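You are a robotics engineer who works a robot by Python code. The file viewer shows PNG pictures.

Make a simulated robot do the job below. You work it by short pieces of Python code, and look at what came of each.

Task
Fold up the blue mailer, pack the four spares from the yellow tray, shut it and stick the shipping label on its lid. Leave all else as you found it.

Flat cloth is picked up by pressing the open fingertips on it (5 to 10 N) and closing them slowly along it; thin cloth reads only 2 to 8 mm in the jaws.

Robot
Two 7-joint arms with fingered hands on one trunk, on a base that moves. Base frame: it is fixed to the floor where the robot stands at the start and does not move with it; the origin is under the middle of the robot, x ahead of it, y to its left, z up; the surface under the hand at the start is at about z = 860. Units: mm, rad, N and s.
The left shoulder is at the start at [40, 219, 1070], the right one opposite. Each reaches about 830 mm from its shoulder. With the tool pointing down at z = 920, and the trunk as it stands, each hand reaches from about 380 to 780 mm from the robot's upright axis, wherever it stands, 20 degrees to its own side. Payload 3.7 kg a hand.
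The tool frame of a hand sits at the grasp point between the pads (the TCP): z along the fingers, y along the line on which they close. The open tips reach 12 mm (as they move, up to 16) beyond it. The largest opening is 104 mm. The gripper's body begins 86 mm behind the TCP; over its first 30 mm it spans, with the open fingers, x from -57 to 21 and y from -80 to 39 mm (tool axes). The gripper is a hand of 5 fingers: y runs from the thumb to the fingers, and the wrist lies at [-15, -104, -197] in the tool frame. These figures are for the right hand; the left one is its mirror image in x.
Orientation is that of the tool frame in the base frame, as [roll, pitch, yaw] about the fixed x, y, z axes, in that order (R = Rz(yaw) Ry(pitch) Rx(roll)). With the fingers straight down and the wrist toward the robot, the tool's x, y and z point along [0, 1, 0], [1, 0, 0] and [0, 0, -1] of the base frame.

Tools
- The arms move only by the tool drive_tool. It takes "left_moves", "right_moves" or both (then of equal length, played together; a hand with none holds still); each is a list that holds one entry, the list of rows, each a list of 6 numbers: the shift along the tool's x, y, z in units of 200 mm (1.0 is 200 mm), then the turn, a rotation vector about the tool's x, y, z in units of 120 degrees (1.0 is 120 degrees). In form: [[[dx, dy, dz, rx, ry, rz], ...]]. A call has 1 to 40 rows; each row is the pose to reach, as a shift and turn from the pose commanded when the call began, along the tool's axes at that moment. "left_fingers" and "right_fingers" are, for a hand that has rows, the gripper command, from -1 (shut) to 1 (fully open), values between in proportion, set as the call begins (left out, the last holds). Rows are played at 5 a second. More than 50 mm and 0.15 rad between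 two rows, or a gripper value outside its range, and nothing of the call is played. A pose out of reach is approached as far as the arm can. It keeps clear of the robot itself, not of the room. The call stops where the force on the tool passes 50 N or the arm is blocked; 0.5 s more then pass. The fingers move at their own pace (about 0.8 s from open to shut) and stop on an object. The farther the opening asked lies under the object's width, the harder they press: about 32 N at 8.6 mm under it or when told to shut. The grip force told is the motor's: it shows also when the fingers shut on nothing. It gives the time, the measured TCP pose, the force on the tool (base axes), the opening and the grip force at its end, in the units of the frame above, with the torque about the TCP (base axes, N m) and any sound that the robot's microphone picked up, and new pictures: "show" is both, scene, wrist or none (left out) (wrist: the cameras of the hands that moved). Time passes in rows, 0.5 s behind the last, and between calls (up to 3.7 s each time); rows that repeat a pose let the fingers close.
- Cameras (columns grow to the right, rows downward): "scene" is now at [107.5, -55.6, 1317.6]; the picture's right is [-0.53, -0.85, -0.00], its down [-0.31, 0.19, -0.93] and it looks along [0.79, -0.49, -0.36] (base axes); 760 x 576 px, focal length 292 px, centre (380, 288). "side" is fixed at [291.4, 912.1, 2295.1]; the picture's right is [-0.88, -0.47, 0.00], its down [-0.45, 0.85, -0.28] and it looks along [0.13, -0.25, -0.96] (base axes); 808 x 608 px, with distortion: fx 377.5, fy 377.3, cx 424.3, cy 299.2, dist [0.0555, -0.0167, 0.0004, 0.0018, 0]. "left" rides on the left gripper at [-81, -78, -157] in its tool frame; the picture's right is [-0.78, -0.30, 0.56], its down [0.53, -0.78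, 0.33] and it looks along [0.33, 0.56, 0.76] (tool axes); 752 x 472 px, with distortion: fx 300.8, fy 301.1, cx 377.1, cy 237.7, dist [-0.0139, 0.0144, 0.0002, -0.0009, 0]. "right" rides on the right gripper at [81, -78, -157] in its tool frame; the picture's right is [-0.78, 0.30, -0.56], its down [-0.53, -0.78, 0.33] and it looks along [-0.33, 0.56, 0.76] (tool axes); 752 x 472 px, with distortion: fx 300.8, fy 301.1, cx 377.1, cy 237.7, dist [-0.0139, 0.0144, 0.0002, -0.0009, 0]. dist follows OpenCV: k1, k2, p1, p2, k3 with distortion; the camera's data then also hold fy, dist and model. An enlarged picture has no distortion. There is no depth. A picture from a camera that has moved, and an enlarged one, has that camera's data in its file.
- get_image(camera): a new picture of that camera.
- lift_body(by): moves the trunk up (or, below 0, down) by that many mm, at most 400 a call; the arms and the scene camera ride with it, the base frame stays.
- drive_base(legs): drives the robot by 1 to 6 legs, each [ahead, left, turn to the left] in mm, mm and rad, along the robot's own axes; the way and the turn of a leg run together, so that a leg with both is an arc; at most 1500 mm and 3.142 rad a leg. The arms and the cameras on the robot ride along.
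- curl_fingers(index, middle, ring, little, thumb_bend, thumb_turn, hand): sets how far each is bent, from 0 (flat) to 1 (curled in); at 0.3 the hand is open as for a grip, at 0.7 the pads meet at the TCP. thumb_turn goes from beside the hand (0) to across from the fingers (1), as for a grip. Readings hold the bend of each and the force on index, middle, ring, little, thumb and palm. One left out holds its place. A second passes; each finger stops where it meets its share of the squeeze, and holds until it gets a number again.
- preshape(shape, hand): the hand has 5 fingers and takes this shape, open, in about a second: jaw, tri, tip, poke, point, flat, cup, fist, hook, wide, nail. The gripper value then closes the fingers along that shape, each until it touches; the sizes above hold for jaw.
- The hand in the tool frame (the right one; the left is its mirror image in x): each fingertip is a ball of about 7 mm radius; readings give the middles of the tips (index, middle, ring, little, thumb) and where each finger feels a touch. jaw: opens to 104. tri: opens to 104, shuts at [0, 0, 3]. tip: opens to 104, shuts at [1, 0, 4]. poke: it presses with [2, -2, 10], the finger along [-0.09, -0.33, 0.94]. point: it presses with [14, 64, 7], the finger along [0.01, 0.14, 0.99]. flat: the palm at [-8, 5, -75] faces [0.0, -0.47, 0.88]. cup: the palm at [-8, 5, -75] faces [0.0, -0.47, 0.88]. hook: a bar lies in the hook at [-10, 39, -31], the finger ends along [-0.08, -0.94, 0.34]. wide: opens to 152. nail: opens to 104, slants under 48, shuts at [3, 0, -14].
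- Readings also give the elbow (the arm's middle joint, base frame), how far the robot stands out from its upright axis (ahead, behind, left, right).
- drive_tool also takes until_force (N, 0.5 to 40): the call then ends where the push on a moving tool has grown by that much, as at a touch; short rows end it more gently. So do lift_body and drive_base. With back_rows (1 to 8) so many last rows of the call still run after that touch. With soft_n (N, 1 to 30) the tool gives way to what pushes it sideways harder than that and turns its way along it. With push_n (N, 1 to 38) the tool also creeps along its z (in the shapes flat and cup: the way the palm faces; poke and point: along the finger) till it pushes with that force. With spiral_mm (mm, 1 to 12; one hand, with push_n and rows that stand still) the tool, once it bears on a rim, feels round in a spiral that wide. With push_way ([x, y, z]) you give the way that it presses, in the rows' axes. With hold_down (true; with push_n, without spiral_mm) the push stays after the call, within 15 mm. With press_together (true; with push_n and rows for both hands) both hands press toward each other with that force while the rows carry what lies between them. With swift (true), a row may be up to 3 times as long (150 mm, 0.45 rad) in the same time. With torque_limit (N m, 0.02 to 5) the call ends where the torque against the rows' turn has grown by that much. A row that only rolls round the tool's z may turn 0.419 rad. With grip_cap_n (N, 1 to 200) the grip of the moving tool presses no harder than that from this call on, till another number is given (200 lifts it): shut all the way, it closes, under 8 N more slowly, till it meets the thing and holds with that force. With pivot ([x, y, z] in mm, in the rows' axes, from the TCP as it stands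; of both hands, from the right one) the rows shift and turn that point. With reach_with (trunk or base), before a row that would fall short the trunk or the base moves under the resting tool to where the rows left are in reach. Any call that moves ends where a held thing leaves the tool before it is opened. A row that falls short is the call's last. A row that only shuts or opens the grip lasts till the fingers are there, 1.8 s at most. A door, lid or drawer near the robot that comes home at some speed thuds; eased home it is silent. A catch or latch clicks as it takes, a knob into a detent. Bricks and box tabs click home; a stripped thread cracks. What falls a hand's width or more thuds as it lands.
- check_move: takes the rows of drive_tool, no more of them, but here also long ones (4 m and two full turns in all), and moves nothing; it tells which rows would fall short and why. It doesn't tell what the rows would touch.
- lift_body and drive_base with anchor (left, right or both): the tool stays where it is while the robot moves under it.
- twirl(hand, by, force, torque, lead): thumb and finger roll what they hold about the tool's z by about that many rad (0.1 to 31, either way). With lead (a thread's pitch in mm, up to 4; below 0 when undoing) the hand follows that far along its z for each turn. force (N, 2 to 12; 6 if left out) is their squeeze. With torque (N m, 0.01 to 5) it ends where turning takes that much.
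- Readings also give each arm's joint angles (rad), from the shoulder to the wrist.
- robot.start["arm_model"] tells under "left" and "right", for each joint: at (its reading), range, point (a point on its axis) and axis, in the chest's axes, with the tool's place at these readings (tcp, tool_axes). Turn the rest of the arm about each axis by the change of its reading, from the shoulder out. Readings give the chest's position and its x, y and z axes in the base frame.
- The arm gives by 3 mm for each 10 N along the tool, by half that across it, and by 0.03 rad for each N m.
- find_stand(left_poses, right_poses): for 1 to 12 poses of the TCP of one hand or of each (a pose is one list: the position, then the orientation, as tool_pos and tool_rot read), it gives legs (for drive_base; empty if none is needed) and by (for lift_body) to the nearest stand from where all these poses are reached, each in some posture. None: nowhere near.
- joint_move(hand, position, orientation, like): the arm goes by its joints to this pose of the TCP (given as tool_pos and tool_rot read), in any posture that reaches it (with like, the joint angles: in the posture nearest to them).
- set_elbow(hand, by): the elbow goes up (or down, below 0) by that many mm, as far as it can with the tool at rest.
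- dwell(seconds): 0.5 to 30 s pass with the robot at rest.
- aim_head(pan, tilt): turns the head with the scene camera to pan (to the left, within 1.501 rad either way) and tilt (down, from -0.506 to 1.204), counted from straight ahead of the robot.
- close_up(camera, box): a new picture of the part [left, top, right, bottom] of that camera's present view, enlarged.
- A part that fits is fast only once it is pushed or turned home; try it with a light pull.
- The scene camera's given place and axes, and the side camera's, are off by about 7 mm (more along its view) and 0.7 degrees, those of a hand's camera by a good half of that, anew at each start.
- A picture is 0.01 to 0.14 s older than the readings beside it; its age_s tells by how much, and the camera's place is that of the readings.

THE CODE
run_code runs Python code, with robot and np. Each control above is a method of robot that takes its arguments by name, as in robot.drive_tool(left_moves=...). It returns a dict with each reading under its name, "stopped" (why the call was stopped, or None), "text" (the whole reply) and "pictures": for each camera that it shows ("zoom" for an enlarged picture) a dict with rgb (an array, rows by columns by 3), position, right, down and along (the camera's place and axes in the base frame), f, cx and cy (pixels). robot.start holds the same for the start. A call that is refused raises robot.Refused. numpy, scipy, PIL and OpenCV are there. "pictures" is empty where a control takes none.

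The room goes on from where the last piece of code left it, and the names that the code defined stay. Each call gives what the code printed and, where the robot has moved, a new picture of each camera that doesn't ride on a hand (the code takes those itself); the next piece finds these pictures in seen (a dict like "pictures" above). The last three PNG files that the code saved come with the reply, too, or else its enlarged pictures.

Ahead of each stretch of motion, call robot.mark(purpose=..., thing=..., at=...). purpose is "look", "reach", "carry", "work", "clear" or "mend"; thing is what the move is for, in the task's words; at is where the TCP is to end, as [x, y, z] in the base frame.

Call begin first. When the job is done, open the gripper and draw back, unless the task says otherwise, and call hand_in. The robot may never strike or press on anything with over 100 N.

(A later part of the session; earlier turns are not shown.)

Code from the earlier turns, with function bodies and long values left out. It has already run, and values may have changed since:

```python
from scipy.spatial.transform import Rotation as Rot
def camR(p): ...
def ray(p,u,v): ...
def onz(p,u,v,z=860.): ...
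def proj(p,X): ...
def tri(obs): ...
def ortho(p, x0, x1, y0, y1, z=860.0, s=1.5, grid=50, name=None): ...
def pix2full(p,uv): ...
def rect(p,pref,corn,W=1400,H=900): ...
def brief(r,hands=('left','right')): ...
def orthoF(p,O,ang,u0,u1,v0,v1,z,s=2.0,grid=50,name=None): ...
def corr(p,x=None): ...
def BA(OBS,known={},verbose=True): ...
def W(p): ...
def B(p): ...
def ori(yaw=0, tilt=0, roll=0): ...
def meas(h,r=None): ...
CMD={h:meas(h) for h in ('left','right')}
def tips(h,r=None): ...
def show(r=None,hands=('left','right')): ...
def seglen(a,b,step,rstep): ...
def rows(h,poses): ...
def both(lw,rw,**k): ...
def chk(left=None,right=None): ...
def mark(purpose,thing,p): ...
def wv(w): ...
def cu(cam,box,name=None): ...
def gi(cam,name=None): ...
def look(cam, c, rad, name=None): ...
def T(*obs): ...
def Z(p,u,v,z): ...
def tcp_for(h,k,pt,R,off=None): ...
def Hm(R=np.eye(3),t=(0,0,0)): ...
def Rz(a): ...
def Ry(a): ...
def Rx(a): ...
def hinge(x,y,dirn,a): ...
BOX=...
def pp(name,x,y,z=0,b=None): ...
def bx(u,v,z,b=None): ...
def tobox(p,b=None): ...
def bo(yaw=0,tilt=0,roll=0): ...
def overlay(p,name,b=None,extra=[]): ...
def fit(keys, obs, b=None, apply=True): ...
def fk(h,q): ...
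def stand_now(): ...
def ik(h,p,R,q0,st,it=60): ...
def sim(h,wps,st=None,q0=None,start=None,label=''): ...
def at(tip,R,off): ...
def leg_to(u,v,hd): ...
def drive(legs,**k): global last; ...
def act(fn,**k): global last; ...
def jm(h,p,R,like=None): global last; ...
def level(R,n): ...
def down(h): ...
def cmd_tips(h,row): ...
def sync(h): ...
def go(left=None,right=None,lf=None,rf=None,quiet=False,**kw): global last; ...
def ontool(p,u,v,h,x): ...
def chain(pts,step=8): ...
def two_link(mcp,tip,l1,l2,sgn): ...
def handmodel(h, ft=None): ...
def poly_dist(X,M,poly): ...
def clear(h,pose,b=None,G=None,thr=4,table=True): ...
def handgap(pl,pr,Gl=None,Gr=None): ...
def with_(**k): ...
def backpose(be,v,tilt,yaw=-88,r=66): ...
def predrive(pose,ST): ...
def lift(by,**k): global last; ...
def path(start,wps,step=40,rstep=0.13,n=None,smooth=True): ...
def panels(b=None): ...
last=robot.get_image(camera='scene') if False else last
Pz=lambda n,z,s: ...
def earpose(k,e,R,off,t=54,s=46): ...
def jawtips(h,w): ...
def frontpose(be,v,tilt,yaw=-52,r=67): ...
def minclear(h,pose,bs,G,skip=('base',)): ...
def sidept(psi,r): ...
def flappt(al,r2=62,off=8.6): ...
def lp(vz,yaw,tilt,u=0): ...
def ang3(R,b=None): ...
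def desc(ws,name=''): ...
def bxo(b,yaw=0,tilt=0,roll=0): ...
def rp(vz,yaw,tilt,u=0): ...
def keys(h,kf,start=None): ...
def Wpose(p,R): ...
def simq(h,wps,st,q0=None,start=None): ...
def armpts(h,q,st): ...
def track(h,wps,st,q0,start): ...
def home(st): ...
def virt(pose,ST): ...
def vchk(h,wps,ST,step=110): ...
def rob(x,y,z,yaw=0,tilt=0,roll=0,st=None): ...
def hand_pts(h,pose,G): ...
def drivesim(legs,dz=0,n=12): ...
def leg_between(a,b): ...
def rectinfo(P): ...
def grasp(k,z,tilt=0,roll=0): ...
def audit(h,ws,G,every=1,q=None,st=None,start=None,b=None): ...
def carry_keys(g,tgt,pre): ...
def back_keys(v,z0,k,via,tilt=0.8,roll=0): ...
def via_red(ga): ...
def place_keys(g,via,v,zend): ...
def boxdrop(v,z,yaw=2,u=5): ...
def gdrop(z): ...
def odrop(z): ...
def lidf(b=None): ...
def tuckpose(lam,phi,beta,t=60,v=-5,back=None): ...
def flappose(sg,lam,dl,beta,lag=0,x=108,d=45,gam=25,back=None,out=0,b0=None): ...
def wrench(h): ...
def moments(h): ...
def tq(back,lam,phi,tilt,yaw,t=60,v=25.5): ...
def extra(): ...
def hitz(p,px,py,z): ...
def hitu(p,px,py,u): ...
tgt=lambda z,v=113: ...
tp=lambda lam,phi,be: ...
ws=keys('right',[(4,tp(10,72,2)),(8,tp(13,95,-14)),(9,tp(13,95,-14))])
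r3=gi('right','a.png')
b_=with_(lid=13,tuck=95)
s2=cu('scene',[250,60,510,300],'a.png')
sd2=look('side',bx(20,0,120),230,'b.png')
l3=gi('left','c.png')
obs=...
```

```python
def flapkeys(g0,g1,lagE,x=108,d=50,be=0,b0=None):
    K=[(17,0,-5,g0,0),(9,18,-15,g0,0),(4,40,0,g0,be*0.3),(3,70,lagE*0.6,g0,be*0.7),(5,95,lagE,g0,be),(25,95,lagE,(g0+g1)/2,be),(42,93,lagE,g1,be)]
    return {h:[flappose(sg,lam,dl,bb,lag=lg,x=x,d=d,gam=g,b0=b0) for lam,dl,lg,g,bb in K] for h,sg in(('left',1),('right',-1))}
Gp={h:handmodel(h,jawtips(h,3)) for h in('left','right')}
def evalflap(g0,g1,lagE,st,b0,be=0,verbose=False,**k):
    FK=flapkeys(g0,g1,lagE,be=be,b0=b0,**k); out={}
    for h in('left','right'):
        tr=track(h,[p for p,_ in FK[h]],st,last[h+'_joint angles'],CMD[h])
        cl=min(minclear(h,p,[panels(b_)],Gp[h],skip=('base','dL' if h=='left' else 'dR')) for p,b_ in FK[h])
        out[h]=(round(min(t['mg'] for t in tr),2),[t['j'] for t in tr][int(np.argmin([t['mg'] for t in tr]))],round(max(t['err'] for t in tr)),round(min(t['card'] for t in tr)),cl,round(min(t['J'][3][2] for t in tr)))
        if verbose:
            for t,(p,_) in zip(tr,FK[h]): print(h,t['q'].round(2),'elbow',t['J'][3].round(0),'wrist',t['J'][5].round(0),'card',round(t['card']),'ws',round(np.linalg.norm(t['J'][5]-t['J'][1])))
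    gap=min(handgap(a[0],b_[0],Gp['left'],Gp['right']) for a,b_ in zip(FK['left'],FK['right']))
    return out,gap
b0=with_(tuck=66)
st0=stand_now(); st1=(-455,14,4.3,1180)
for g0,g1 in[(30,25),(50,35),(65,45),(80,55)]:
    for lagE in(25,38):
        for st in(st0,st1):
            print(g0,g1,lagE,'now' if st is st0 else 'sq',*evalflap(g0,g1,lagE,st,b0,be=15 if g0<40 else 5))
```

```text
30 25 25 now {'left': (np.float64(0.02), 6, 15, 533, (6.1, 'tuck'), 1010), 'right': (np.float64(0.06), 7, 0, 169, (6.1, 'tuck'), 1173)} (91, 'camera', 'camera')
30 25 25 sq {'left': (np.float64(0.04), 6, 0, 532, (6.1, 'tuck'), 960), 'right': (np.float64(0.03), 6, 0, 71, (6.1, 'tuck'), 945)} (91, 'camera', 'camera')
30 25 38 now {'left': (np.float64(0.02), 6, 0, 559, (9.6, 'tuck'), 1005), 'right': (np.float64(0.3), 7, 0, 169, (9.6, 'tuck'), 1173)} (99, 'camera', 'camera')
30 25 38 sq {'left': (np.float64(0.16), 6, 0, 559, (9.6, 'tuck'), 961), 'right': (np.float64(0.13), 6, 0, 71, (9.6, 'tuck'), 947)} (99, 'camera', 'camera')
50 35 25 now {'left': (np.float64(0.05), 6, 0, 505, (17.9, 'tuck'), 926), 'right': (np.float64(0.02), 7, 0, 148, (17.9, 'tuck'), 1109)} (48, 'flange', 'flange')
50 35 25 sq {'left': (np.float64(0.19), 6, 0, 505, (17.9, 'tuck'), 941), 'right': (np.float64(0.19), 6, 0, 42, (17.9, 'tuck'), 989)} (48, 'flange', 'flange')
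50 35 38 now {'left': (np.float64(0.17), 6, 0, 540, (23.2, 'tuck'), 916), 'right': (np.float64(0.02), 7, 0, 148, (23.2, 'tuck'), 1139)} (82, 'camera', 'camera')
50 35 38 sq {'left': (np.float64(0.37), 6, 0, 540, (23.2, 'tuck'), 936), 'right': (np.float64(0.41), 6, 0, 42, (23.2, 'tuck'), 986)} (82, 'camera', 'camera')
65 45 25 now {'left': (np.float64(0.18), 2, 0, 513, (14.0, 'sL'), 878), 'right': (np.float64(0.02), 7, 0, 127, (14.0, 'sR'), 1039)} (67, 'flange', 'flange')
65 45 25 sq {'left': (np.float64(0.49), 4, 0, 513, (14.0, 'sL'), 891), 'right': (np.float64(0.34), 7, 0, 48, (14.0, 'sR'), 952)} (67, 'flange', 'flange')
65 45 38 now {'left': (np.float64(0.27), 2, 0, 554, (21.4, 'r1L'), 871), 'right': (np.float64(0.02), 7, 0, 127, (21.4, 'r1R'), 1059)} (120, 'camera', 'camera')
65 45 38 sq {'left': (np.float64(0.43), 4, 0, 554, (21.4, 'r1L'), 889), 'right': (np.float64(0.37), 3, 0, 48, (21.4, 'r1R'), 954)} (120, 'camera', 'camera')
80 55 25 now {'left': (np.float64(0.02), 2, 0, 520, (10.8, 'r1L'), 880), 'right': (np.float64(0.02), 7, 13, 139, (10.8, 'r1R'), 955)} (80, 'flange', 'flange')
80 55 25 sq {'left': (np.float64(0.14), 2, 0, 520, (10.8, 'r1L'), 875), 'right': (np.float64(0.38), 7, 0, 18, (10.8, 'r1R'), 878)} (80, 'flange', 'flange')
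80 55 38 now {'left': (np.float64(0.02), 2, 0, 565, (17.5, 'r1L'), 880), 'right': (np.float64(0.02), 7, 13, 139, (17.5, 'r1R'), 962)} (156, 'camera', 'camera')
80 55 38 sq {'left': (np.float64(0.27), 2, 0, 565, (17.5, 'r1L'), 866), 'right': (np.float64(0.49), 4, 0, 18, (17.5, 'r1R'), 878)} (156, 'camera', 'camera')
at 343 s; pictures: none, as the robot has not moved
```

```python
print(evalflap(52,40,38,st1,b0,be=5,verbose=True))
for (bu,bv,bt),st in [((110,62,-12.4),st0),((135,57,-12.4),st0),((125,55,-6),(-440,114,-6,1180)),((110.7,55.9,4.3),(-455,100,-3,1180)),((110.7,55.9,4.3),(-455,110,4,1180)),((110.7,55.9,4.3),(-480,80,4,1230))]:
    bb=dict(b0,u=bu,v=bv,th=bt)
    for g0,g1 in[(45,35),(58,42)]:
        print((bu,bv,bt),np.round(st,0),g0,*evalflap(g0,g1,38,st,bb,be=5))
```

```text
left [ 0.81  0.69 -0.52  1.56  1.24 -0.8   0.69] elbow [-253.  444. 1020.] wrist [   7.  364. 1129.] card 729 ws 461
left [ 0.75  0.58 -0.51  1.83  0.47 -1.11  1.55] elbow [-249.  416.  994.] wrist [ -34.  284. 1144.] card 672 ws 403
left [ 0.8   0.51 -0.53  1.86  0.41 -1.32  1.66] elbow [-232.  400.  997.] wrist [ -37.  257. 1163.] card 649 ws 397
left [ 0.81  0.44 -0.57  1.91  0.28 -1.48  1.79] elbow [-219.  378.  992.] wrist [ -49.  218. 1170.] card 613 ws 385
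left [ 0.82  0.34 -0.66  1.93  0.07 -1.61  1.94] elbow [-209.  348.  984.] wrist [ -60.  169. 1163.] card 563 ws 380
left [ 0.6   0.43 -0.78  2.09 -0.3  -1.42  2.1 ] elbow [-264.  369.  946.] wrist [-116.  157. 1086.] card 551 ws 341
left [ 0.44  0.49 -0.88  2.08 -0.69 -1.23  2.28] elbow [-309.  382.  926.] wrist [-145.  155. 1012.] card 547 ws 344
right [ 1.04  0.87 -0.95  1.56  1.43 -0.54  0.77] elbow [-191. -418. 1082.] wrist [  54. -264. 1129.] card 39 ws 462
right [ 0.95  0.79 -0.85  1.83  0.53 -0.97  1.82] elbow [-187. -399. 1055.] wrist [   1. -191. 1144.] card 67 ws 403
right [ 0.99  0.72 -0.85  1.86  0.52 -1.19  1.92] elbow [-171. -382. 1057.] wrist [  -5. -165. 1164.] card 73 ws 397
right [ 1.01  0.64 -0.87  1.91  0.43 -1.37  2.05] elbow [-158. -360. 1052.] wrist [ -23. -128. 1170.] card 73 ws 385
right [ 1.01  0.53 -0.93  1.94  0.25 -1.56  2.21] elbow [-145. -327. 1042.] wrist [ -41.  -81. 1163.] card 81 ws 379
right [ 0.84  0.6  -1.07  2.1  -0.19 -1.48  2.38] elbow [-180. -349. 1008.] wrist [ -99.  -78. 1086.] card 76 ws 339
right [ 0.71  0.64 -1.2   2.08 -0.6  -1.4   2.53] elbow [-209. -360.  984.] wrist [-127.  -80. 1012.] card 83 ws 343
({'left': (np.float64(0.4), 6, 0, 547, (23.5, 'r1L'), 926), 'right': (np.float64(0.41), 4, 0, 39, (23.5, 'r1R'), 984)}, (101, 'camera', 'camera'))
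(110, 62, -12.4) [-465.  189.  -12. 1179.] 45 {'left': (np.float64(0.34), 6, 0, 603, (23.2, 'tuck'), 936), 'right': (np.float64(0.29), 7, 0, 166, (23.2, 'tuck'), 1063)} (82, 'camera', 'camera')
(110, 62, -12.4) [-465.  189.  -12. 1179.] 58 {'left': (np.float64(0.5), 4, 0, 615, (22.6, 'sL'), 903), 'right': (np.float64(0.25), 7, 0, 147, (22.6, 'sR'), 1034)} (109, 'camera', 'camera')
(135, 57, -12.4) [-465.  189.  -12. 1179.] 45 {'left': (np.float64(0.41), 6, 0, 601, (23.2, 'tuck'), 940), 'right': (np.float64(0.2), 7, 0, 158, (23.2, 'tuck'), 1088)} (82, 'camera', 'camera')
(135, 57, -12.4) [-465.  189.  -12. 1179.] 58 {'left': (np.float64(0.6), 4, 0, 613, (22.6, 'sL'), 908), 'right': (np.float64(0.22), 7, 0, 141, (22.6, 'sR'), 1041)} (109, 'camera', 'camera')
(125, 55, -6) [-440  114   -6 1180] 45 {'left': (np.float64(0.29), 6, 0, 579, (23.2, 'tuck'), 936), 'right': (np.float64(0.38), 6, 0, 108, (23.2, 'tuck'), 1013)} (82, 'camera', 'camera')
(125, 55, -6) [-440  114   -6 1180] 58 {'left': (np.float64(0.42), 4, 0, 592, (22.6, 'sL'), 903), 'right': (np.float64(0.21), 3, 0, 105, (22.6, 'sR'), 1021)} (109, 'camera', 'camera')
(110.7, 55.9, 4.3) [-455  100   -3 1180] 45 {'left': (np.float64(0.15), 6, 0, 540, (23.2, 'tuck'), 932), 'right': (np.float64(0.3), 7, 0, 92, (23.2, 'tuck'), 1068)} (82, 'camera', 'camera')
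(110.7, 55.9, 4.3) [-455  100   -3 1180] 58 {'left': (np.float64(0.39), 6, 0, 550, (22.6, 'sL'), 894), 'right': (np.float64(0.08), 3, 0, 105, (22.6, 'sR'), 1039)} (109, 'camera', 'camera')
(110.7, 55.9, 4.3) [-455  110    4 1180] 45 {'left': (np.float64(0.22), 6, 0, 540, (23.2, 'tuck'), 928), 'right': (np.float64(0.3), 7, 0, 89, (23.2, 'tuck'), 1067)} (82, 'camera', 'camera')
(110.7, 55.9, 4.3) [-455  110    4 1180] 58 {'left': (np.float64(0.38), 2, 0, 550, (22.6, 'sL'), 892), 'right': (np.float64(0.02), 3, 175, 100, (22.6, 'sR'), 998)} (109, 'camera', 'camera')
(110.7, 55.9, 4.3) [-480   80    4 1230] 45 {'left': (np.float64(0.41), 6, 0, 540, (23.2, 'tuck'), 953), 'right': (np.float64(0.14), 7, 0, 94, (23.2, 'tuck'), 1111)} (82, 'camera', 'camera')
(110.7, 55.9, 4.3) [-480   80    4 1230] 58 {'left': (np.float64(0.39), 2, 0, 550, (22.6, 'sL'), 925), 'right': (np.float64(0.16), 7, 0, 87, (22.6, 'sR'), 1059)} (109, 'camera', 'camera')
at 343 s; pictures: none, as the robot has not moved
```

```python
def rigid(pose,ba,bb):
    Rr=Rz(bb['th']-ba['th'])[:3,:3]
    return (np.array([bb['u'],bb['v'],0])+Rr@(pose[0]-np.array([ba['u'],ba['v'],0])),Rr@pose[1])
ba=dict(BOX); bt=dict(BOX,u=119,v=61,th=-12.6)
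def mixb(s_): return dict(ba,**{k:ba[k]+(bt[k]-ba[k])*s_ for k in('u','v','th')})
pl0=CMD['left']; print(tobox(pl0[0]),ang3(pl0[1]),ang3(CMD['right'][1]))
def tpb(b,lam,phi,be,dyaw):
    bb=dict(b,lid=lam,tuck=phi); a2=bb['back']-90+lam+phi
    return (pp('tuck',61,0,0,bb),bxo(bb,dyaw,a2+be))
Lend=(bx(-1,117,30,bt),bxo(bt,-94,0))
wsL=keys('left',[(2,rigid(pl0,ba,mixb(0.05))),(10,Lend),(11,Lend)])
wsR=keys('right',[(3,tpb(mixb(0.15),15,76,-4,-4)),(6,tpb(mixb(0.6),15,68,0,-2)),(10,tpb(bt,15,67,0,0)),(11,tpb(bt,15,67,0,0))])
chk(left=wsL,right=wsR)
sim('left',[wsL[-1]]);sim('right',[wsR[-1]])
print([handgap(a,b_,handmodel('left'),handmodel('right'))[0] for a,b_ in zip(wsL,wsR)])
print(clear('left',Lend,dict(bt,lid=15),handmodel('left'),10))
```

```text
[ -2.21 121.42  30.18] [-94.8   0.    0. ] [ -3.41 -88.92  -1.39]
every row is in reach
left fingertips at the last pose, as now bent (base frame): [[399.0, 1237.0, 888.0], [416.0, 1237.0, 889.0], [433.0, 1236.0, 892.0], [447.0, 1236.0, 905.0], [406.0, 1257.0, 891.0]]
right fingertips at the last pose, as now bent (base frame): [[408.0, 1138.0, 1106.0], [406.0, 1124.0, 1107.0], [402.0, 1107.0, 1106.0], [391.0, 1093.0, 1111.0], [403.0, 1134.0, 1094.0]]
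 left [143.55 175.4  892.8 ] q [1.21, 0.25, -0.85, 0.67, 1.5, -1.51, -1.37] margin 0.49 j6 worst 0 elbow [ -78.5   394.43 1081.16] wrist [ 187.77  271.17 1090.04]
 right [ 115.1    61.87 1102.07] q [0.61, 0.12, -0.88, 1.76, -1.19, -0.93, 1.31] margin 0.52 j2 worst 0 elbow [-290.58  -96.22  929.23] wrist [ -98.04   94.19 1042.24]
[99, 102, 103, 103, 103, 106, 109, 112, 113, 113, 113]
['index-eFL -0', 'index-sL 7', 'index-r2L 0', 'middle-eFL 9', 'middle-eBL 3', 'middle-sL 8', 'middle-r2L 2', 'ring-eBL 3', 'ring-sL 8', 'ring-r2L 1', 'little-eBL 3', 'little-sL 7', 'little-r2L 1', 'thumb-eFL 3', 'thumb-eBL 4', 'thumb-sL -5', 'thumb-r2L 1', 'flange-dL 8']
at 343 s; pictures: scene, side
```

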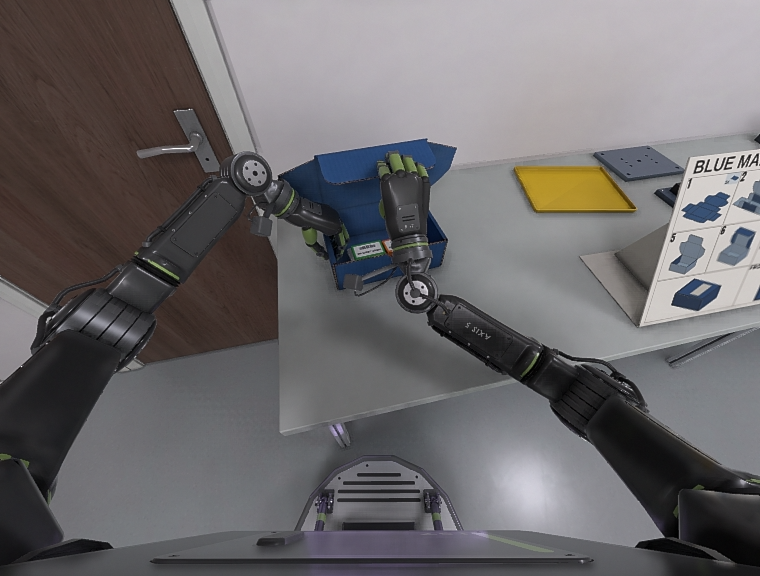

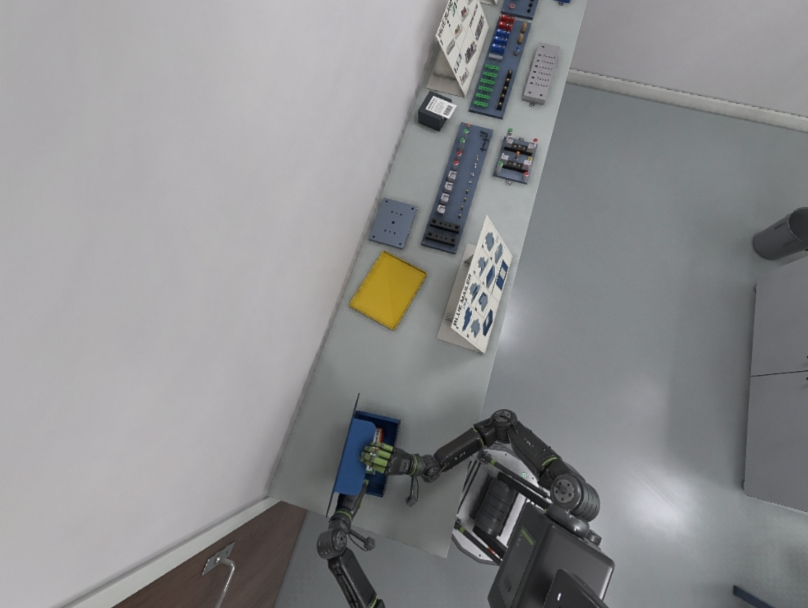

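```python
Lend=rigid(pl0,ba,bt)
wsL=keys('left',[(2,rigid(pl0,ba,mixb(0.06))),(6,rigid(pl0,ba,mixb(0.6))),(10,Lend)])
wsR=keys('right',[(3,tpb(mixb(0.17),15,76,-4,-4)),(6,tpb(mixb(0.6),15,68,0,-2)),(10,tpb(bt,15,67,0,0))])
mark('carry','blue mailer',Lend[0])
go(left=wsL,right=wsR); print(extra())
BOX.update(bt);BOX.update(lid=15,tuck=67)
print(moments('right'))
s2=cu('scene',[250,60,510,300],'a.png')
sd2=look('side',bx(20,0,120),230,'b.png')
l3=gi('left'); overlay(l3,'c.png')
```

```text
t 346.2 stopped: None chest z 1180.3 []
  left p [144.18 180.01 892.3 ] err [ 0.45 -0.14 -0.64] 0.1 F [ 1.88  2.16 -2.5 ] w 9.9 elbow [ -79.77  395.03 1078.9 ] ff [11.2, 2.7, 0.8, 0.0, 16.4, 0.0]
     q [1.199, 0.264, -0.836, 0.695, 1.491, -1.534, -1.379]
  right p [ 114.01   60.45 1102.4 ] err [-1.69 -1.54  0.41] 0.3 F [-0.58 -3.25  1.4 ] w 0.2 elbow [-287.43 -103.78  935.3 ] ff [13.2, 1.1, 3.4, 0.3, 17.1, 0.0]
     q [0.637, 0.141, -0.913, 1.766, -1.175, -0.965, 1.319]
  TEXT: left joints allow a turn about the tool's z of: [0.175, -2.269] | right joints allow a turn about the tool's z of: [0.698, -3.84]
[]
(array([ 0.1, -3.3,  1.4]), array([-0.02,  0.04,  0.02]), {'tuck': 0.126, 'lid': 0.186, 'back': 0.19})
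at 346 s; pictures: scene, side, a.png, b.png, c.png
```

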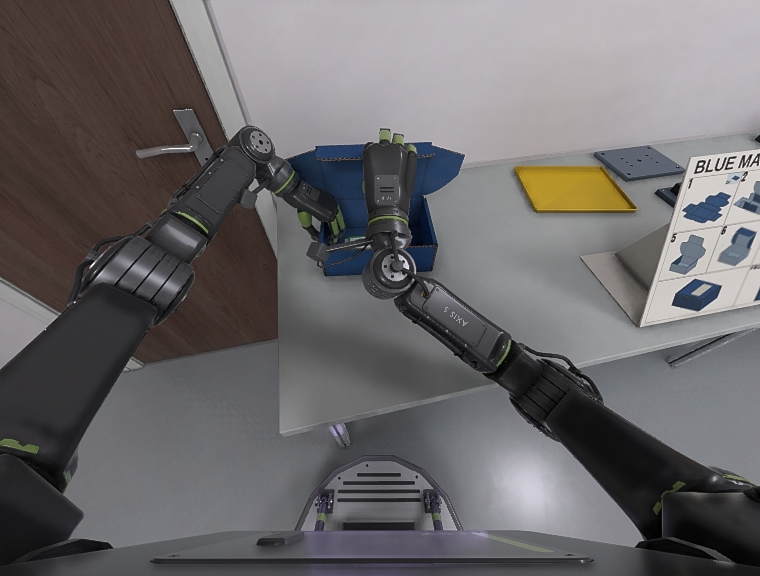

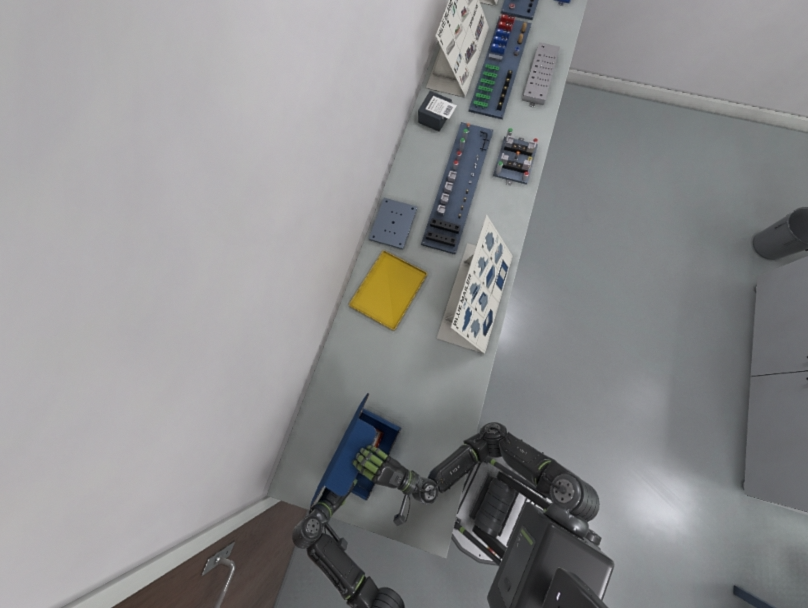

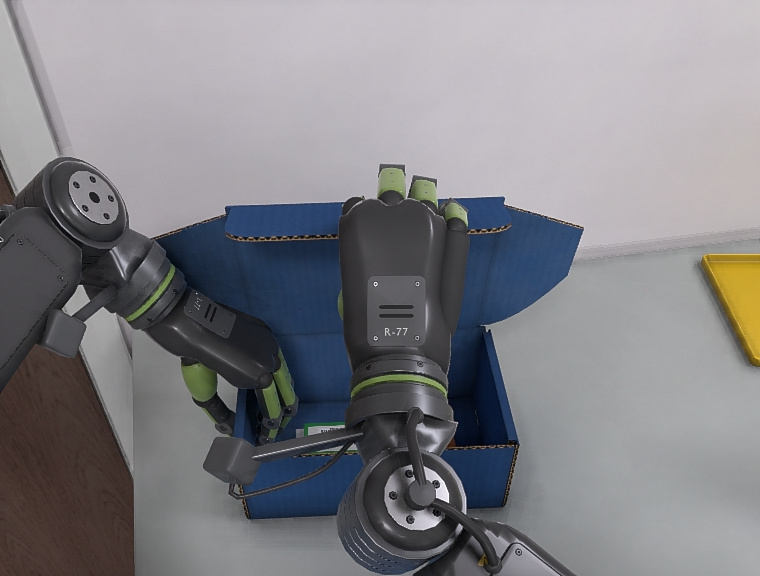

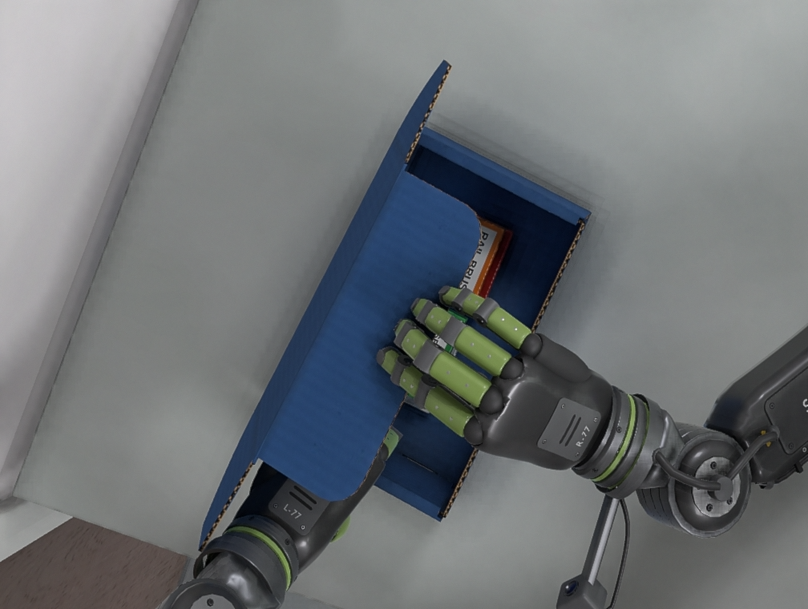

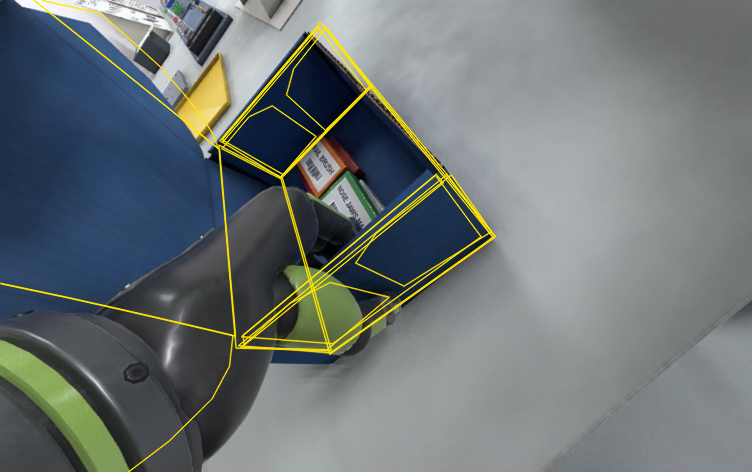

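```python
obs=[(s2,226,207,'lid',150.5,107.4,0),(s2,504,197,'lid',150.5,-107.4,0),(s2,515,446,'front',79,115.5),(sd2,584,221,'front',79,115.5),(sd2,443,513,'front',79,-115.5),(l3,493,238,'base',-77.5,119.4,-1.4),(s2,246,518,'base',-77.5,119.4,-1.4),(s2,505,506,'base',-77.5,-119.4,-1.4),
 (s2,250,239,'tuck',75,82),(s2,487,231,'tuck',75,-82),(s2,583,227,'dR',71,118),(sd2,449,65,'dR',71,118),(s2,155,237,'dL',71,-118),(sd2,201,550,'dL',71,-118),(s2,487,326,'back',80,-115.5)]
fit(['u','v','th','lid','back','tuck','dR','dL'],obs)
b0=with_(tuck=57)
for g0,g1 in[(45,35),(52,38),(58,42)]:
    print(g0,*evalflap(g0,g1,38,stand_now(),b0,be=5))
evalflap(52,38,38,stand_now(),b0,be=5,verbose=True)
FK=flapkeys(52,38,38,be=5,b0=b0)
for h in FK: print(h,tobox(FK[h][0][0][0]).round(0),ang3(FK[h][0][0][1]), np.degrees(Rot.from_matrix(FK[h][0][0][1]@CMD[h][1].T).magnitude()))
```

```text
{'u': 127.9, 'v': 61.8, 'th': -9.3, 'lid': 20.3, 'back': 84.4, 'tuck': 63.0, 'dR': -1.5, 'dL': -2.9} res mm [1.21 1.19 0.58 1.33 0.78 0.75 1.72 1.46 1.94 1.58 0.97 0.93 7.05 2.96 1.52]
45 {'left': (np.float64(0.34), 6, 0, 596, (27.7, 'r1L'), 956), 'right': (np.float64(0.49), 6, 0, 160, (27.7, 'r1R'), 989)} (82, 'camera', 'camera')
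52 {'left': (np.float64(0.44), 6, 0, 603, (26.3, 'sL'), 940), 'right': (np.float64(0.5), 7, 0, 146, (26.3, 'sR'), 1003)} (93, 'camera', 'camera')
58 {'left': (np.float64(0.54), 6, 0, 609, (24.5, 'sL'), 921), 'right': (np.float64(0.39), 7, 0, 137, (24.5, 'sR'), 1007)} (109, 'camera', 'camera')
left [ 0.89  0.62 -0.55  1.42  1.21 -0.8   0.68] elbow [-132.  523. 1029.] wrist [ 106.  384. 1133.] card 762 ws 489
left [ 0.84  0.53 -0.55  1.69  0.45 -1.1   1.55] elbow [-135.  498. 1006.] wrist [  47.  317. 1149.] card 704 ws 436
left [ 0.88  0.47 -0.56  1.7   0.39 -1.3   1.66] elbow [-124.  478. 1011.] wrist [  39.  291. 1168.] card 682 ws 433
left [ 0.9   0.4  -0.6   1.75  0.27 -1.45  1.79] elbow [-120.  454. 1008.] wrist [  18.  256. 1175.] card 648 ws 423
left [ 0.9   0.3  -0.67  1.76  0.07 -1.57  1.96] elbow [-119.  423. 1002.] wrist [  -5.  210. 1168.] card 605 ws 420
left [ 0.71  0.39 -0.8   1.94 -0.26 -1.44  2.11] elbow [-157.  456.  963.] wrist [ -63.  211. 1096.] card 603 ws 377
left [ 0.57  0.44 -0.9   1.96 -0.6  -1.3   2.26] elbow [-190.  478.  940.] wrist [ -94.  214. 1026.] card 606 ws 374
right [ 1.1   0.67 -0.86  1.22  1.61 -0.68  0.44] elbow [-283. -263. 1076.] wrist [   3. -237. 1133.] card 146 ws 522
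right [ 1.09  0.7  -0.94  1.56  0.68 -0.84  1.67] elbow [-291. -268. 1075.] wrist [ -31. -154. 1149.] card 194 ws 461
right [ 1.12  0.65 -0.94  1.6   0.64 -1.05  1.79] elbow [-277. -258. 1079.] wrist [ -30. -127. 1168.] card 204 ws 455
right [ 1.13  0.59 -0.96  1.67  0.54 -1.21  1.96] elbow [-264. -246. 1076.] wrist [ -38.  -87. 1175.] card 219 ws 440
right [ 1.12  0.5  -0.99  1.72  0.35 -1.39  2.16] elbow [-248. -223. 1067.] wrist [ -45.  -37. 1168.] card 227 ws 429
right [ 0.95  0.58 -1.09  1.92 -0.05 -1.33  2.35] elbow [-285. -238. 1031.] wrist [-101.  -19. 1096.] card 226 ws 384
right [ 0.81  0.62 -1.18  1.94 -0.44 -1.27  2.5 ] elbow [-314. -240. 1003.] wrist [-131.  -11. 1026.] card 232 ws 378
left [ 63. 160. 186.] [  5.1  -11.36 -53.01] 107.9768012763593
right [  63. -160.  186.] [ -5.1  -11.36  53.01] 82.10174469093977
at 346 s; pictures: none, as the robot has not moved
```

```python
bq=with_(tuck=56,lid=18)
def fp(h,lam,dl,lg,g,be=0,out=0,b=None,x=108,d=50): return flappose(1 if h=='left' else -1,lam,dl,be,lag=lg,x=x,d=d,gam=g,out=out,b0=b or BOX)[0]
preL=fp('left',18,-2,-5,52,out=52,b=bq); preR=fp('right',18,-2,-5,52,out=52,b=bq)
def slerp(Ra,Rb_,s_): return (Rot.from_rotvec(Rot.from_matrix(Rb_@Ra.T).as_rotvec()*s_)*Rot.from_matrix(Ra)).as_matrix()
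L0,R0_=CMD['left'],CMD['right']
print(tobox(L0[0]),tobox(R0_[0]),tobox(preL[0]),tobox(preR[0]))
wsL=keys('left',[(2,(bx(-8,118,36),L0[1])),(5,(bx(-20,119,92),bo(-88,10))),(8,(bx(-28,160,135),slerp(bo(-88,10),preL[1],0.2))),(14,(bx(0,205,205),slerp(bo(-88,10),preL[1],0.72))),(19,preL)])
wsR=keys('right',[(2,(R0_[0]+[0,0,6],R0_[1])),(5,(bx(-66,-8,256),slerp(R0_[1],preR[1],0.03))),(10,(bx(-66,-150,250),slerp(R0_[1],preR[1],0.45))),(15,(bx(5,-208,228),slerp(R0_[1],preR[1],0.85))),(19,preR)])
G40={h:handmodel(h,jawtips(h,40)) for h in('left','right')}
audit('left',wsL,G40['left'],b=bq);audit('right',wsR,G40['right'],b=bq)
print([handgap(a,b_,G40['left'],G40['right'])[0] for a,b_ in zip(wsL,wsR)])
chk(left=wsL,right=wsR)
```

```text
[ -3.6  119.34  30.14] [-12.08  -1.8  239.19] [ 57.82 200.68 217.43] [  57.82 -200.68  217.43]
!! step too long left 22.8 0.153
!! step too long right 37.4 0.151
 1 [142. 180. 895.] hand-box 7 dL arm-box -15 hand-card 572 arm-card 617  m 0.48/6 e0 elbow [ -79.  398. 1080.]
 2 [139. 180. 899.] hand-box 10 dL arm-box -14 hand-card 570 arm-card 616  m 0.47/6 e0 elbow [ -80.  401. 1079.]
 3 [135. 180. 912.] hand-box 12 r2L arm-box -6 hand-card 567 arm-card 619  m 0.47/6 e0 elbow [ -82.  415. 1075.]
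 4 [130. 181. 934.] hand-box 12 r2L arm-box 10 hand-card 566 arm-card 628  m 0.50/6 e0 elbow [ -86.  435. 1067.]
 5 [127. 182. 955.] hand-box 15 r1L arm-box 28 hand-card 566 arm-card 638  m 0.53/6 e0 elbow [ -91.  452. 1062.]
 6 [127. 192. 970.] hand-box 22 dL arm-box 45 hand-card 576 arm-card 654  m 0.55/6 e0 elbow [ -96.  467. 1059.]
 7 [126. 210. 984.] hand-box 21 dL arm-box 67 hand-card 594 arm-card 677  m 0.56/6 e0 elbow [-102.  485. 1057.]
 8 [126. 224. 998.] hand-box 22 dL arm-box 88 hand-card 611 arm-card 697  m 0.58/6 e0 elbow [-108.  500. 1055.]
 9 [ 128.  234. 1011.] hand-box 20 dL arm-box 106 hand-card 624 arm-card 713  m 0.62/6 e0 elbow [-115.  513. 1052.]
10 [ 132.  243. 1026.] hand-box 22 dL arm-box 124 hand-card 635 arm-card 728  m 0.68/6 e0 elbow [-121.  525. 1049.]
11 [ 138.  251. 1040.] hand-box 27 dL arm-box 139 hand-card 645 arm-card 742  m 0.74/6 e0 elbow [-128.  536. 1048.]
12 [ 145.  258. 1052.] hand-box 30 dL arm-box 151 hand-card 654 arm-card 752  m 0.80/6 e0 elbow [-134.  545. 1046.]
13 [ 153.  262. 1062.] hand-box 34 dL arm-box 159 hand-card 663 arm-card 759  m 0.87/6 e0 elbow [-139.  552. 1045.]
14 [ 161.  264. 1068.] hand-box 34 dL arm-box 163 hand-card 670 arm-card 761  m 0.93/6 e0 elbow [-143.  556. 1043.]
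15 [ 170.  264. 1072.] hand-box 30 dL arm-box 162 hand-card 675 arm-card 761  m 0.98/6 e0 elbow [-144.  558. 1042.]
16 [ 180.  263. 1075.] hand-box 28 dL arm-box 160 hand-card 679 arm-card 759  m 1.03/6 e0 elbow [-144.  557. 1042.]
17 [ 192.  260. 1078.] hand-box 26 dL arm-box 155 hand-card 684 arm-card 756  m 1.07/6 e0 elbow [-142.  554. 1042.]
18 [ 204.  256. 1080.] hand-box 28 dL arm-box 148 hand-card 683 arm-card 751  m 1.09/4 e0 elbow [-138.  549. 1043.]
19 [ 218.  250. 1080.] hand-box 32 dL arm-box 138 hand-card 680 arm-card 745  m 1.09/2 e0 elbow [-133.  541. 1044.]
 1 [ 116.   62. 1105.] hand-box 10 tuck arm-box 100 hand-card 421 arm-card 252  m 0.54/2 e0 elbow [-286. -102.  936.]
 2 [ 116.   62. 1108.] hand-box 13 tuck arm-box 102 hand-card 421 arm-card 251  m 0.54/2 e0 elbow [-285. -102.  937.]
 3 [ 103.   63. 1112.] hand-box 14 tuck arm-box 114 hand-card 420 arm-card 250  m 0.55/2 e0 elbow [-289. -104.  933.]
 4 [  79.   64. 1117.] hand-box 26 tuck arm-box 135 hand-card 418 arm-card 250  m 0.57/2 e0 elbow [-300. -108.  927.]
 5 [  61.   65. 1119.] hand-box 40 tuck arm-box 151 hand-card 416 arm-card 249  m 0.51/4 e0 elbow [-308. -110.  922.]
 6 [  54.   53. 1118.] hand-box 43 tuck arm-box 160 hand-card 401 arm-card 241  m 0.44/4 e0 elbow [-315. -122.  922.]
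 7 [  48.   24. 1118.] hand-box 40 tuck arm-box 163 hand-card 365 arm-card 223  m 0.35/4 e0 elbow [-326. -150.  927.]
 8 [  43.  -13. 1116.] hand-box 38 tuck arm-box 164 hand-card 320 arm-card 202  m 0.28/4 e0 elbow [-340. -191.  941.]
 9 [  40.  -49. 1115.] hand-box 45 tuck arm-box 171 hand-card 275 arm-card 192  m 0.26/4 e0 elbow [-359. -233.  965.]
10 [  38.  -75. 1113.] hand-box 57 tuck arm-box 180 hand-card 241 arm-card 189  m 0.28/4 e0 elbow [-375. -265.  989.]
11 [  43.  -94. 1110.] hand-box 68 tuck arm-box 184 hand-card 216 arm-card 183  m 0.35/4 e0 elbow [-385. -285. 1012.]
12 [  54. -113. 1105.] hand-box 76 tuck arm-box 185 hand-card 191 arm-card 171  m 0.47/4 e0 elbow [-388. -301. 1036.]
13 [  69. -128. 1100.] hand-box 76 dR arm-box 185 hand-card 158 arm-card 142  m 0.61/4 e0 elbow [-383. -310. 1058.]
14 [  85. -140. 1095.] hand-box 62 dR arm-box 185 hand-card 126 arm-card 114  m 0.76/4 e0 elbow [-371. -311. 1071.]
15 [  99. -144. 1091.] hand-box 50 dR arm-box 179 hand-card 104 arm-card 94  m 0.89/4 e0 elbow [-355. -306. 1076.]
16 [ 112. -145. 1088.] hand-box 40 dR arm-box 168 hand-card 90 arm-card 80  m 1.00/4 e0 elbow [-338. -299. 1076.]
17 [ 125. -145. 1085.] hand-box 33 dR arm-box 157 hand-card 80 arm-card 68  m 1.12/4 e0 elbow [-321. -289. 1076.]
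18 [ 139. -146. 1082.] hand-box 30 dR arm-box 147 hand-card 75 arm-card 59  m 1.14/2 e0 elbow [-303. -279. 1078.]
19 [ 152. -146. 1080.] hand-box 31 dR arm-box 137 hand-card 74 arm-card 55  m 1.09/2 e0 elbow [-287. -268. 1081.]
[108, 107, 106, 110, 112, 131, 170, 216, 261, 297, 323, 347, 366, 379, 384, 384, 384, 381, 377]
every row is in reach
left fingertips at the last pose, as now bent (base frame): [[477.0, 1335.0, 1085.0], [477.0, 1346.0, 1072.0], [477.0, 1358.0, 1062.0], [476.0, 1377.0, 1058.0], [458.0, 1338.0, 1079.0]]
right fingertips at the last pose, as now bent (base frame): [[482.0, 949.0, 1087.0], [487.0, 935.0, 1071.0], [489.0, 923.0, 1060.0], [491.0, 904.0, 1055.0], [472.0, 944.0, 1078.0]]
at 346 s; pictures: scene, side
```

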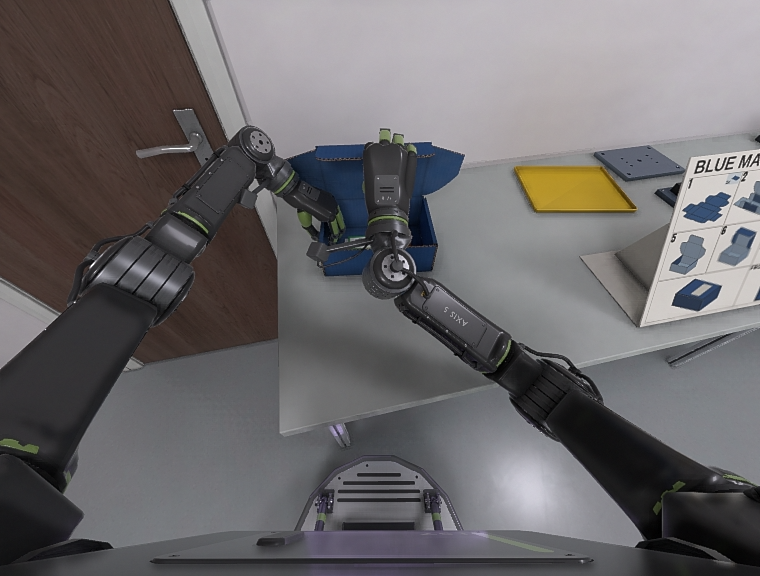

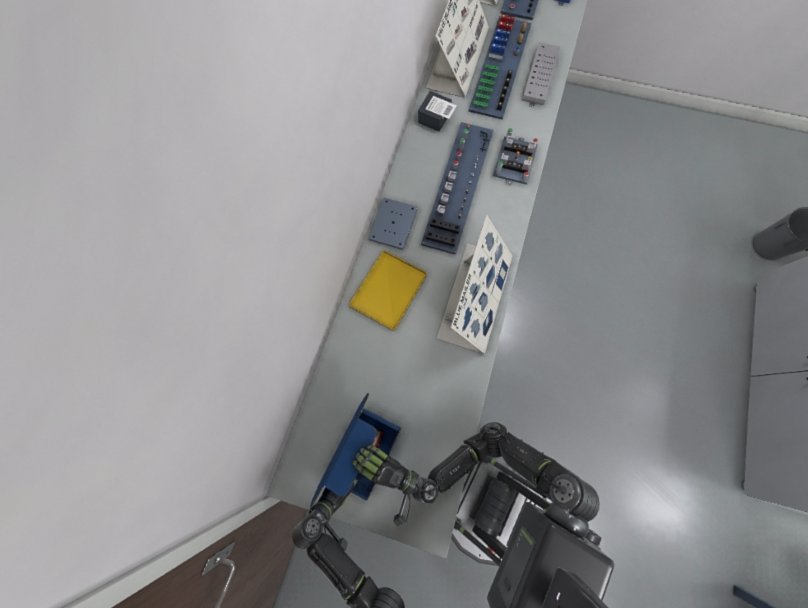

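```python
wsL=keys('left',[(2,(bx(-8,118,36),L0[1])),(5,(bx(-20,119,92),bo(-88,10))),(8,(bx(-28,160,135),slerp(bo(-88,10),preL[1],0.2))),(15,(bx(4,205,208),slerp(bo(-88,10),preL[1],0.74))),(20,preL)])
wsR=keys('right',[(2,(R0_[0]+[0,0,7],R0_[1])),(5,(bx(-64,-10,256),slerp(R0_[1],preR[1],0.06))),(11,(bx(-62,-150,250),slerp(R0_[1],preR[1],0.5))),(16,(bx(10,-205,228),slerp(R0_[1],preR[1],0.87))),(20,preR)])
mark('reach','blue mailer dust flaps',preR[0])
go(left=wsL,right=wsR,lf=wv(40),rf=wv(40)); print(extra())
s2=cu('scene',[250,60,510,300],'a.png')
sd2=look('side',bx(20,0,120),230,'b.png')
r3=gi('right','c.png'); l3=gi('left')
```

```text
t 351.2 stopped: None chest z 1178.9 []
  left p [ 217.4   250.48 1079.  ] err [ 0.16 -0.04 -1.09] 0.3 F [-0.7   0.56  0.1 ] w 38.8 elbow [-136.18  541.21 1045.  ] ff [0.0, 0.0, 0.1, 0.0, 0.0, 0.0]
     q [0.925, 0.707, -0.49, 1.412, 1.367, -0.874, 0.562]
  right p [ 152.83 -146.72 1080.4 ] err [ 0.83 -1.38  0.23] 0.1 F [-0.33 -0.13  0.4 ] w 38.8 elbow [-284.51 -263.37 1073.4 ] ff [0.0, 0.0, 0.0, 0.1, 0.0, 0.0]
     q [1.07, 0.653, -0.613, 1.183, 1.587, -0.892, 0.318]
  TEXT: left joints allow a turn about the tool's z of: [1.222, -1.92] | right joints allow a turn about the tool's z of: [1.745, -0.873]
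[]
at 351 s; pictures: scene, side, a.png, b.png, c.png
```

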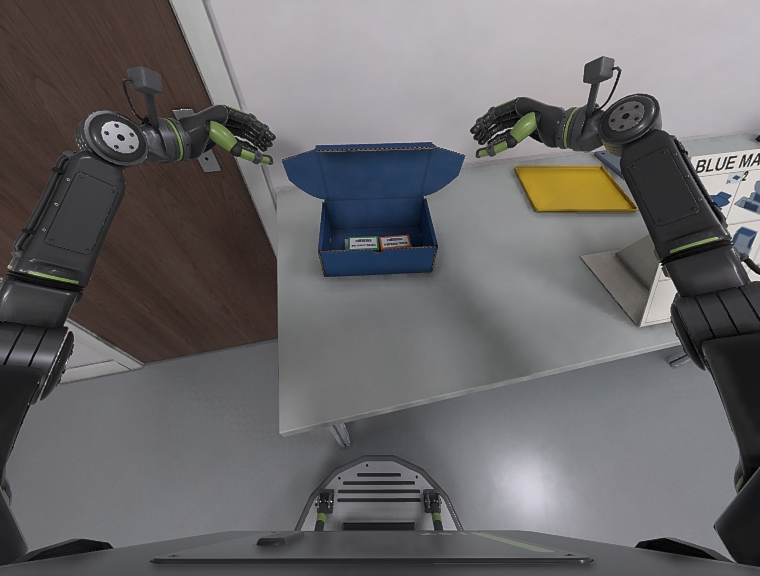

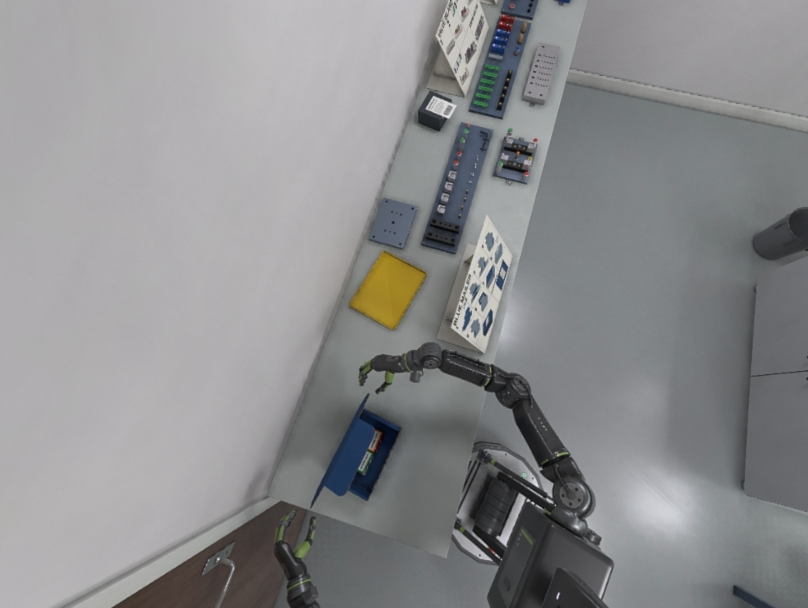

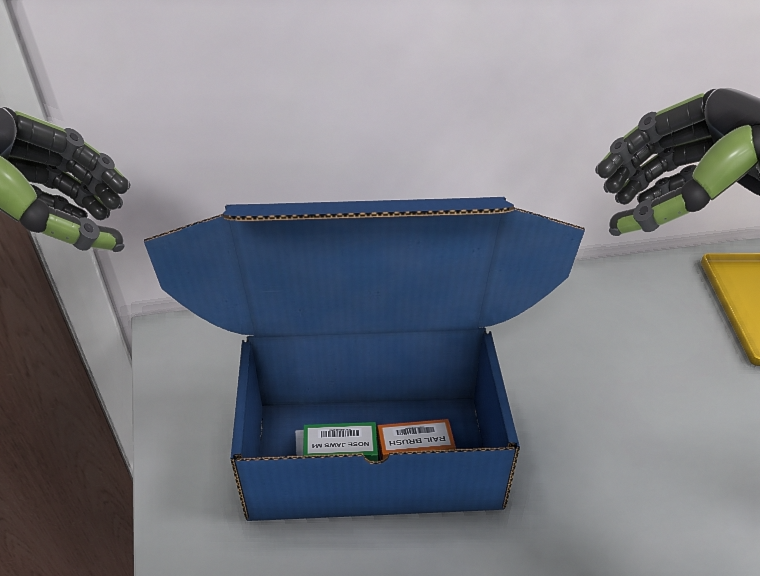

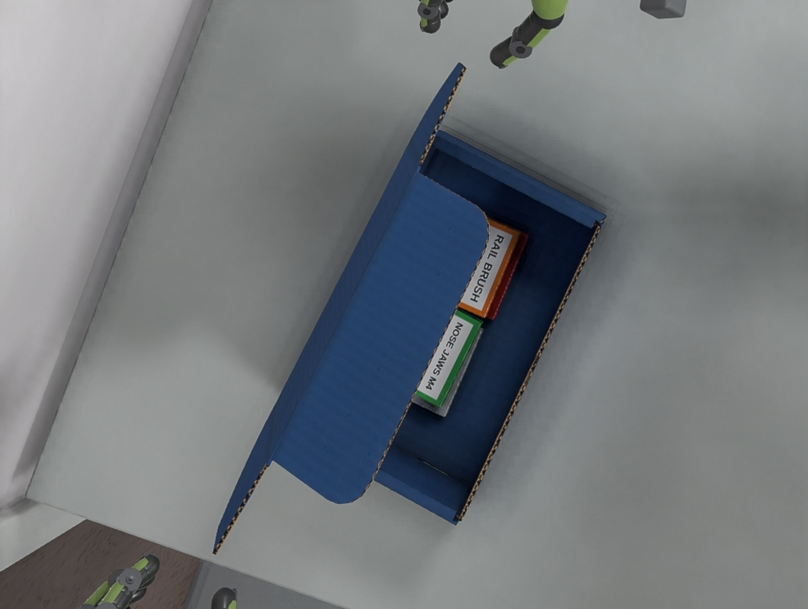

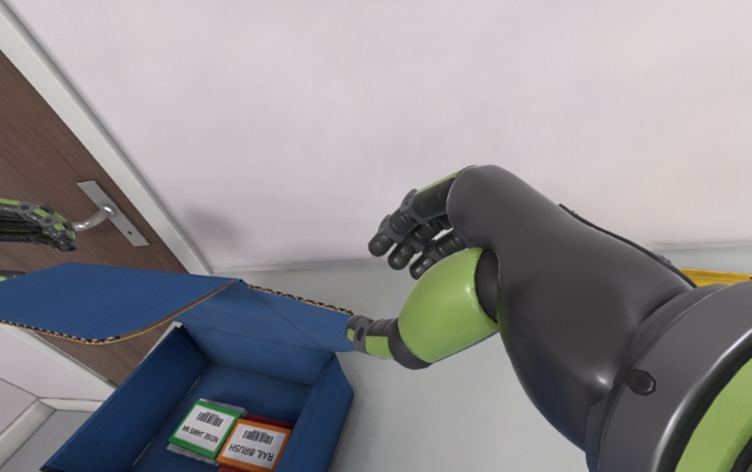

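```python
obs=[(s2,225,206,'lid',150.5,107.4,0),(s2,505,197,'lid',150.5,-107.4,0),(s2,516,448,'front',79,115.5),(s2,236,459,'front',79,-115.5),(sd2,600,222,'front',79,115.5),(sd2,459,519,'front',79,-115.5),(s2,246,520,'base',-77.5,119.4,-1.4),(s2,506,508,'base',-77.5,-119.4,-1.4),
 (s2,247,218,'tuck',75,82),(s2,490,211,'tuck',75,-82),(s2,584,228,'dR',71,118),(sd2,464,67,'dR',71,118),(s2,145,240,'dL',71,-118),(sd2,215,552,'dL',71,-118),(s2,487,327,'back',80,-115.5),(s2,247,336,'back',80,115.5),(r3,176,323,'back',80,115.5),(r3,242,280,'lid',150.5,-107.4,0)]
fit(['u','v','th','lid','back','tuck','dR','dL','front'],obs)
s3=look('scene',bx(80,-115,84),40,'a.png'); overlay(s3,'b.png')
overlay(l3,'c.png')
for lam in (0,3,6,9,12,15):
    row=[]
    for dl in (20,35,50,65,80,90):
        b_=with_(lid=lam,dL=dl,dR=dl); M=panels(b_)['dR'][0]
        E=np.array([(0,2),(20,6),(38,18)]); pts=[E[i]+(E[i+1]-E[i])*t for i in(0,1) for t in np.linspace(0,1,21)]
        X=np.array([tobox((M@np.array([p[0],p[1],zz,1]))[:3]) for p in pts for zz in(0,2.8)])
        m=(X[:,0]<78)&(X[:,1]<-108.5)&(X[:,1]>-119.6)
        row.append(round(X[m,2].min()-82,1) if m.any() else None)
    print(lam,row)
```

```text
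{'u': 126.6, 'v': 62.4, 'th': -9.0, 'lid': 17.6, 'back': 86.3, 'tuck': 54.2, 'dR': -0.8, 'dL': -3.0, 'front': 87.6} res mm [0.48 0.27 0.95 1.39 1.94 0.76 1.12 0.6  1.45 0.56 0.28 0.6  0.54 0.4  1.93 2.01 4.34 1.42]
0 [np.float64(0.2), np.float64(-0.2), np.float64(0.0), np.float64(-0.0), np.float64(0.3), None]
3 [np.float64(-0.1), np.float64(-0.5), np.float64(-0.3), np.float64(-0.3), np.float64(-0.1), None]
6 [np.float64(-0.6), np.float64(-0.8), np.float64(-0.6), np.float64(-0.6), np.float64(-0.4), None]
9 [np.float64(-0.8), np.float64(-1.2), np.float64(-1.0), np.float64(-1.0), np.float64(-0.8), None]
12 [np.float64(-1.2), np.float64(-1.5), np.float64(-1.3), np.float64(-1.3), np.float64(-1.2), None]
15 [np.float64(-1.5), np.float64(-1.7), np.float64(-1.7), np.float64(-1.7), np.float64(-1.6), None]
at 351 s; pictures: a.png, b.png, c.png
```

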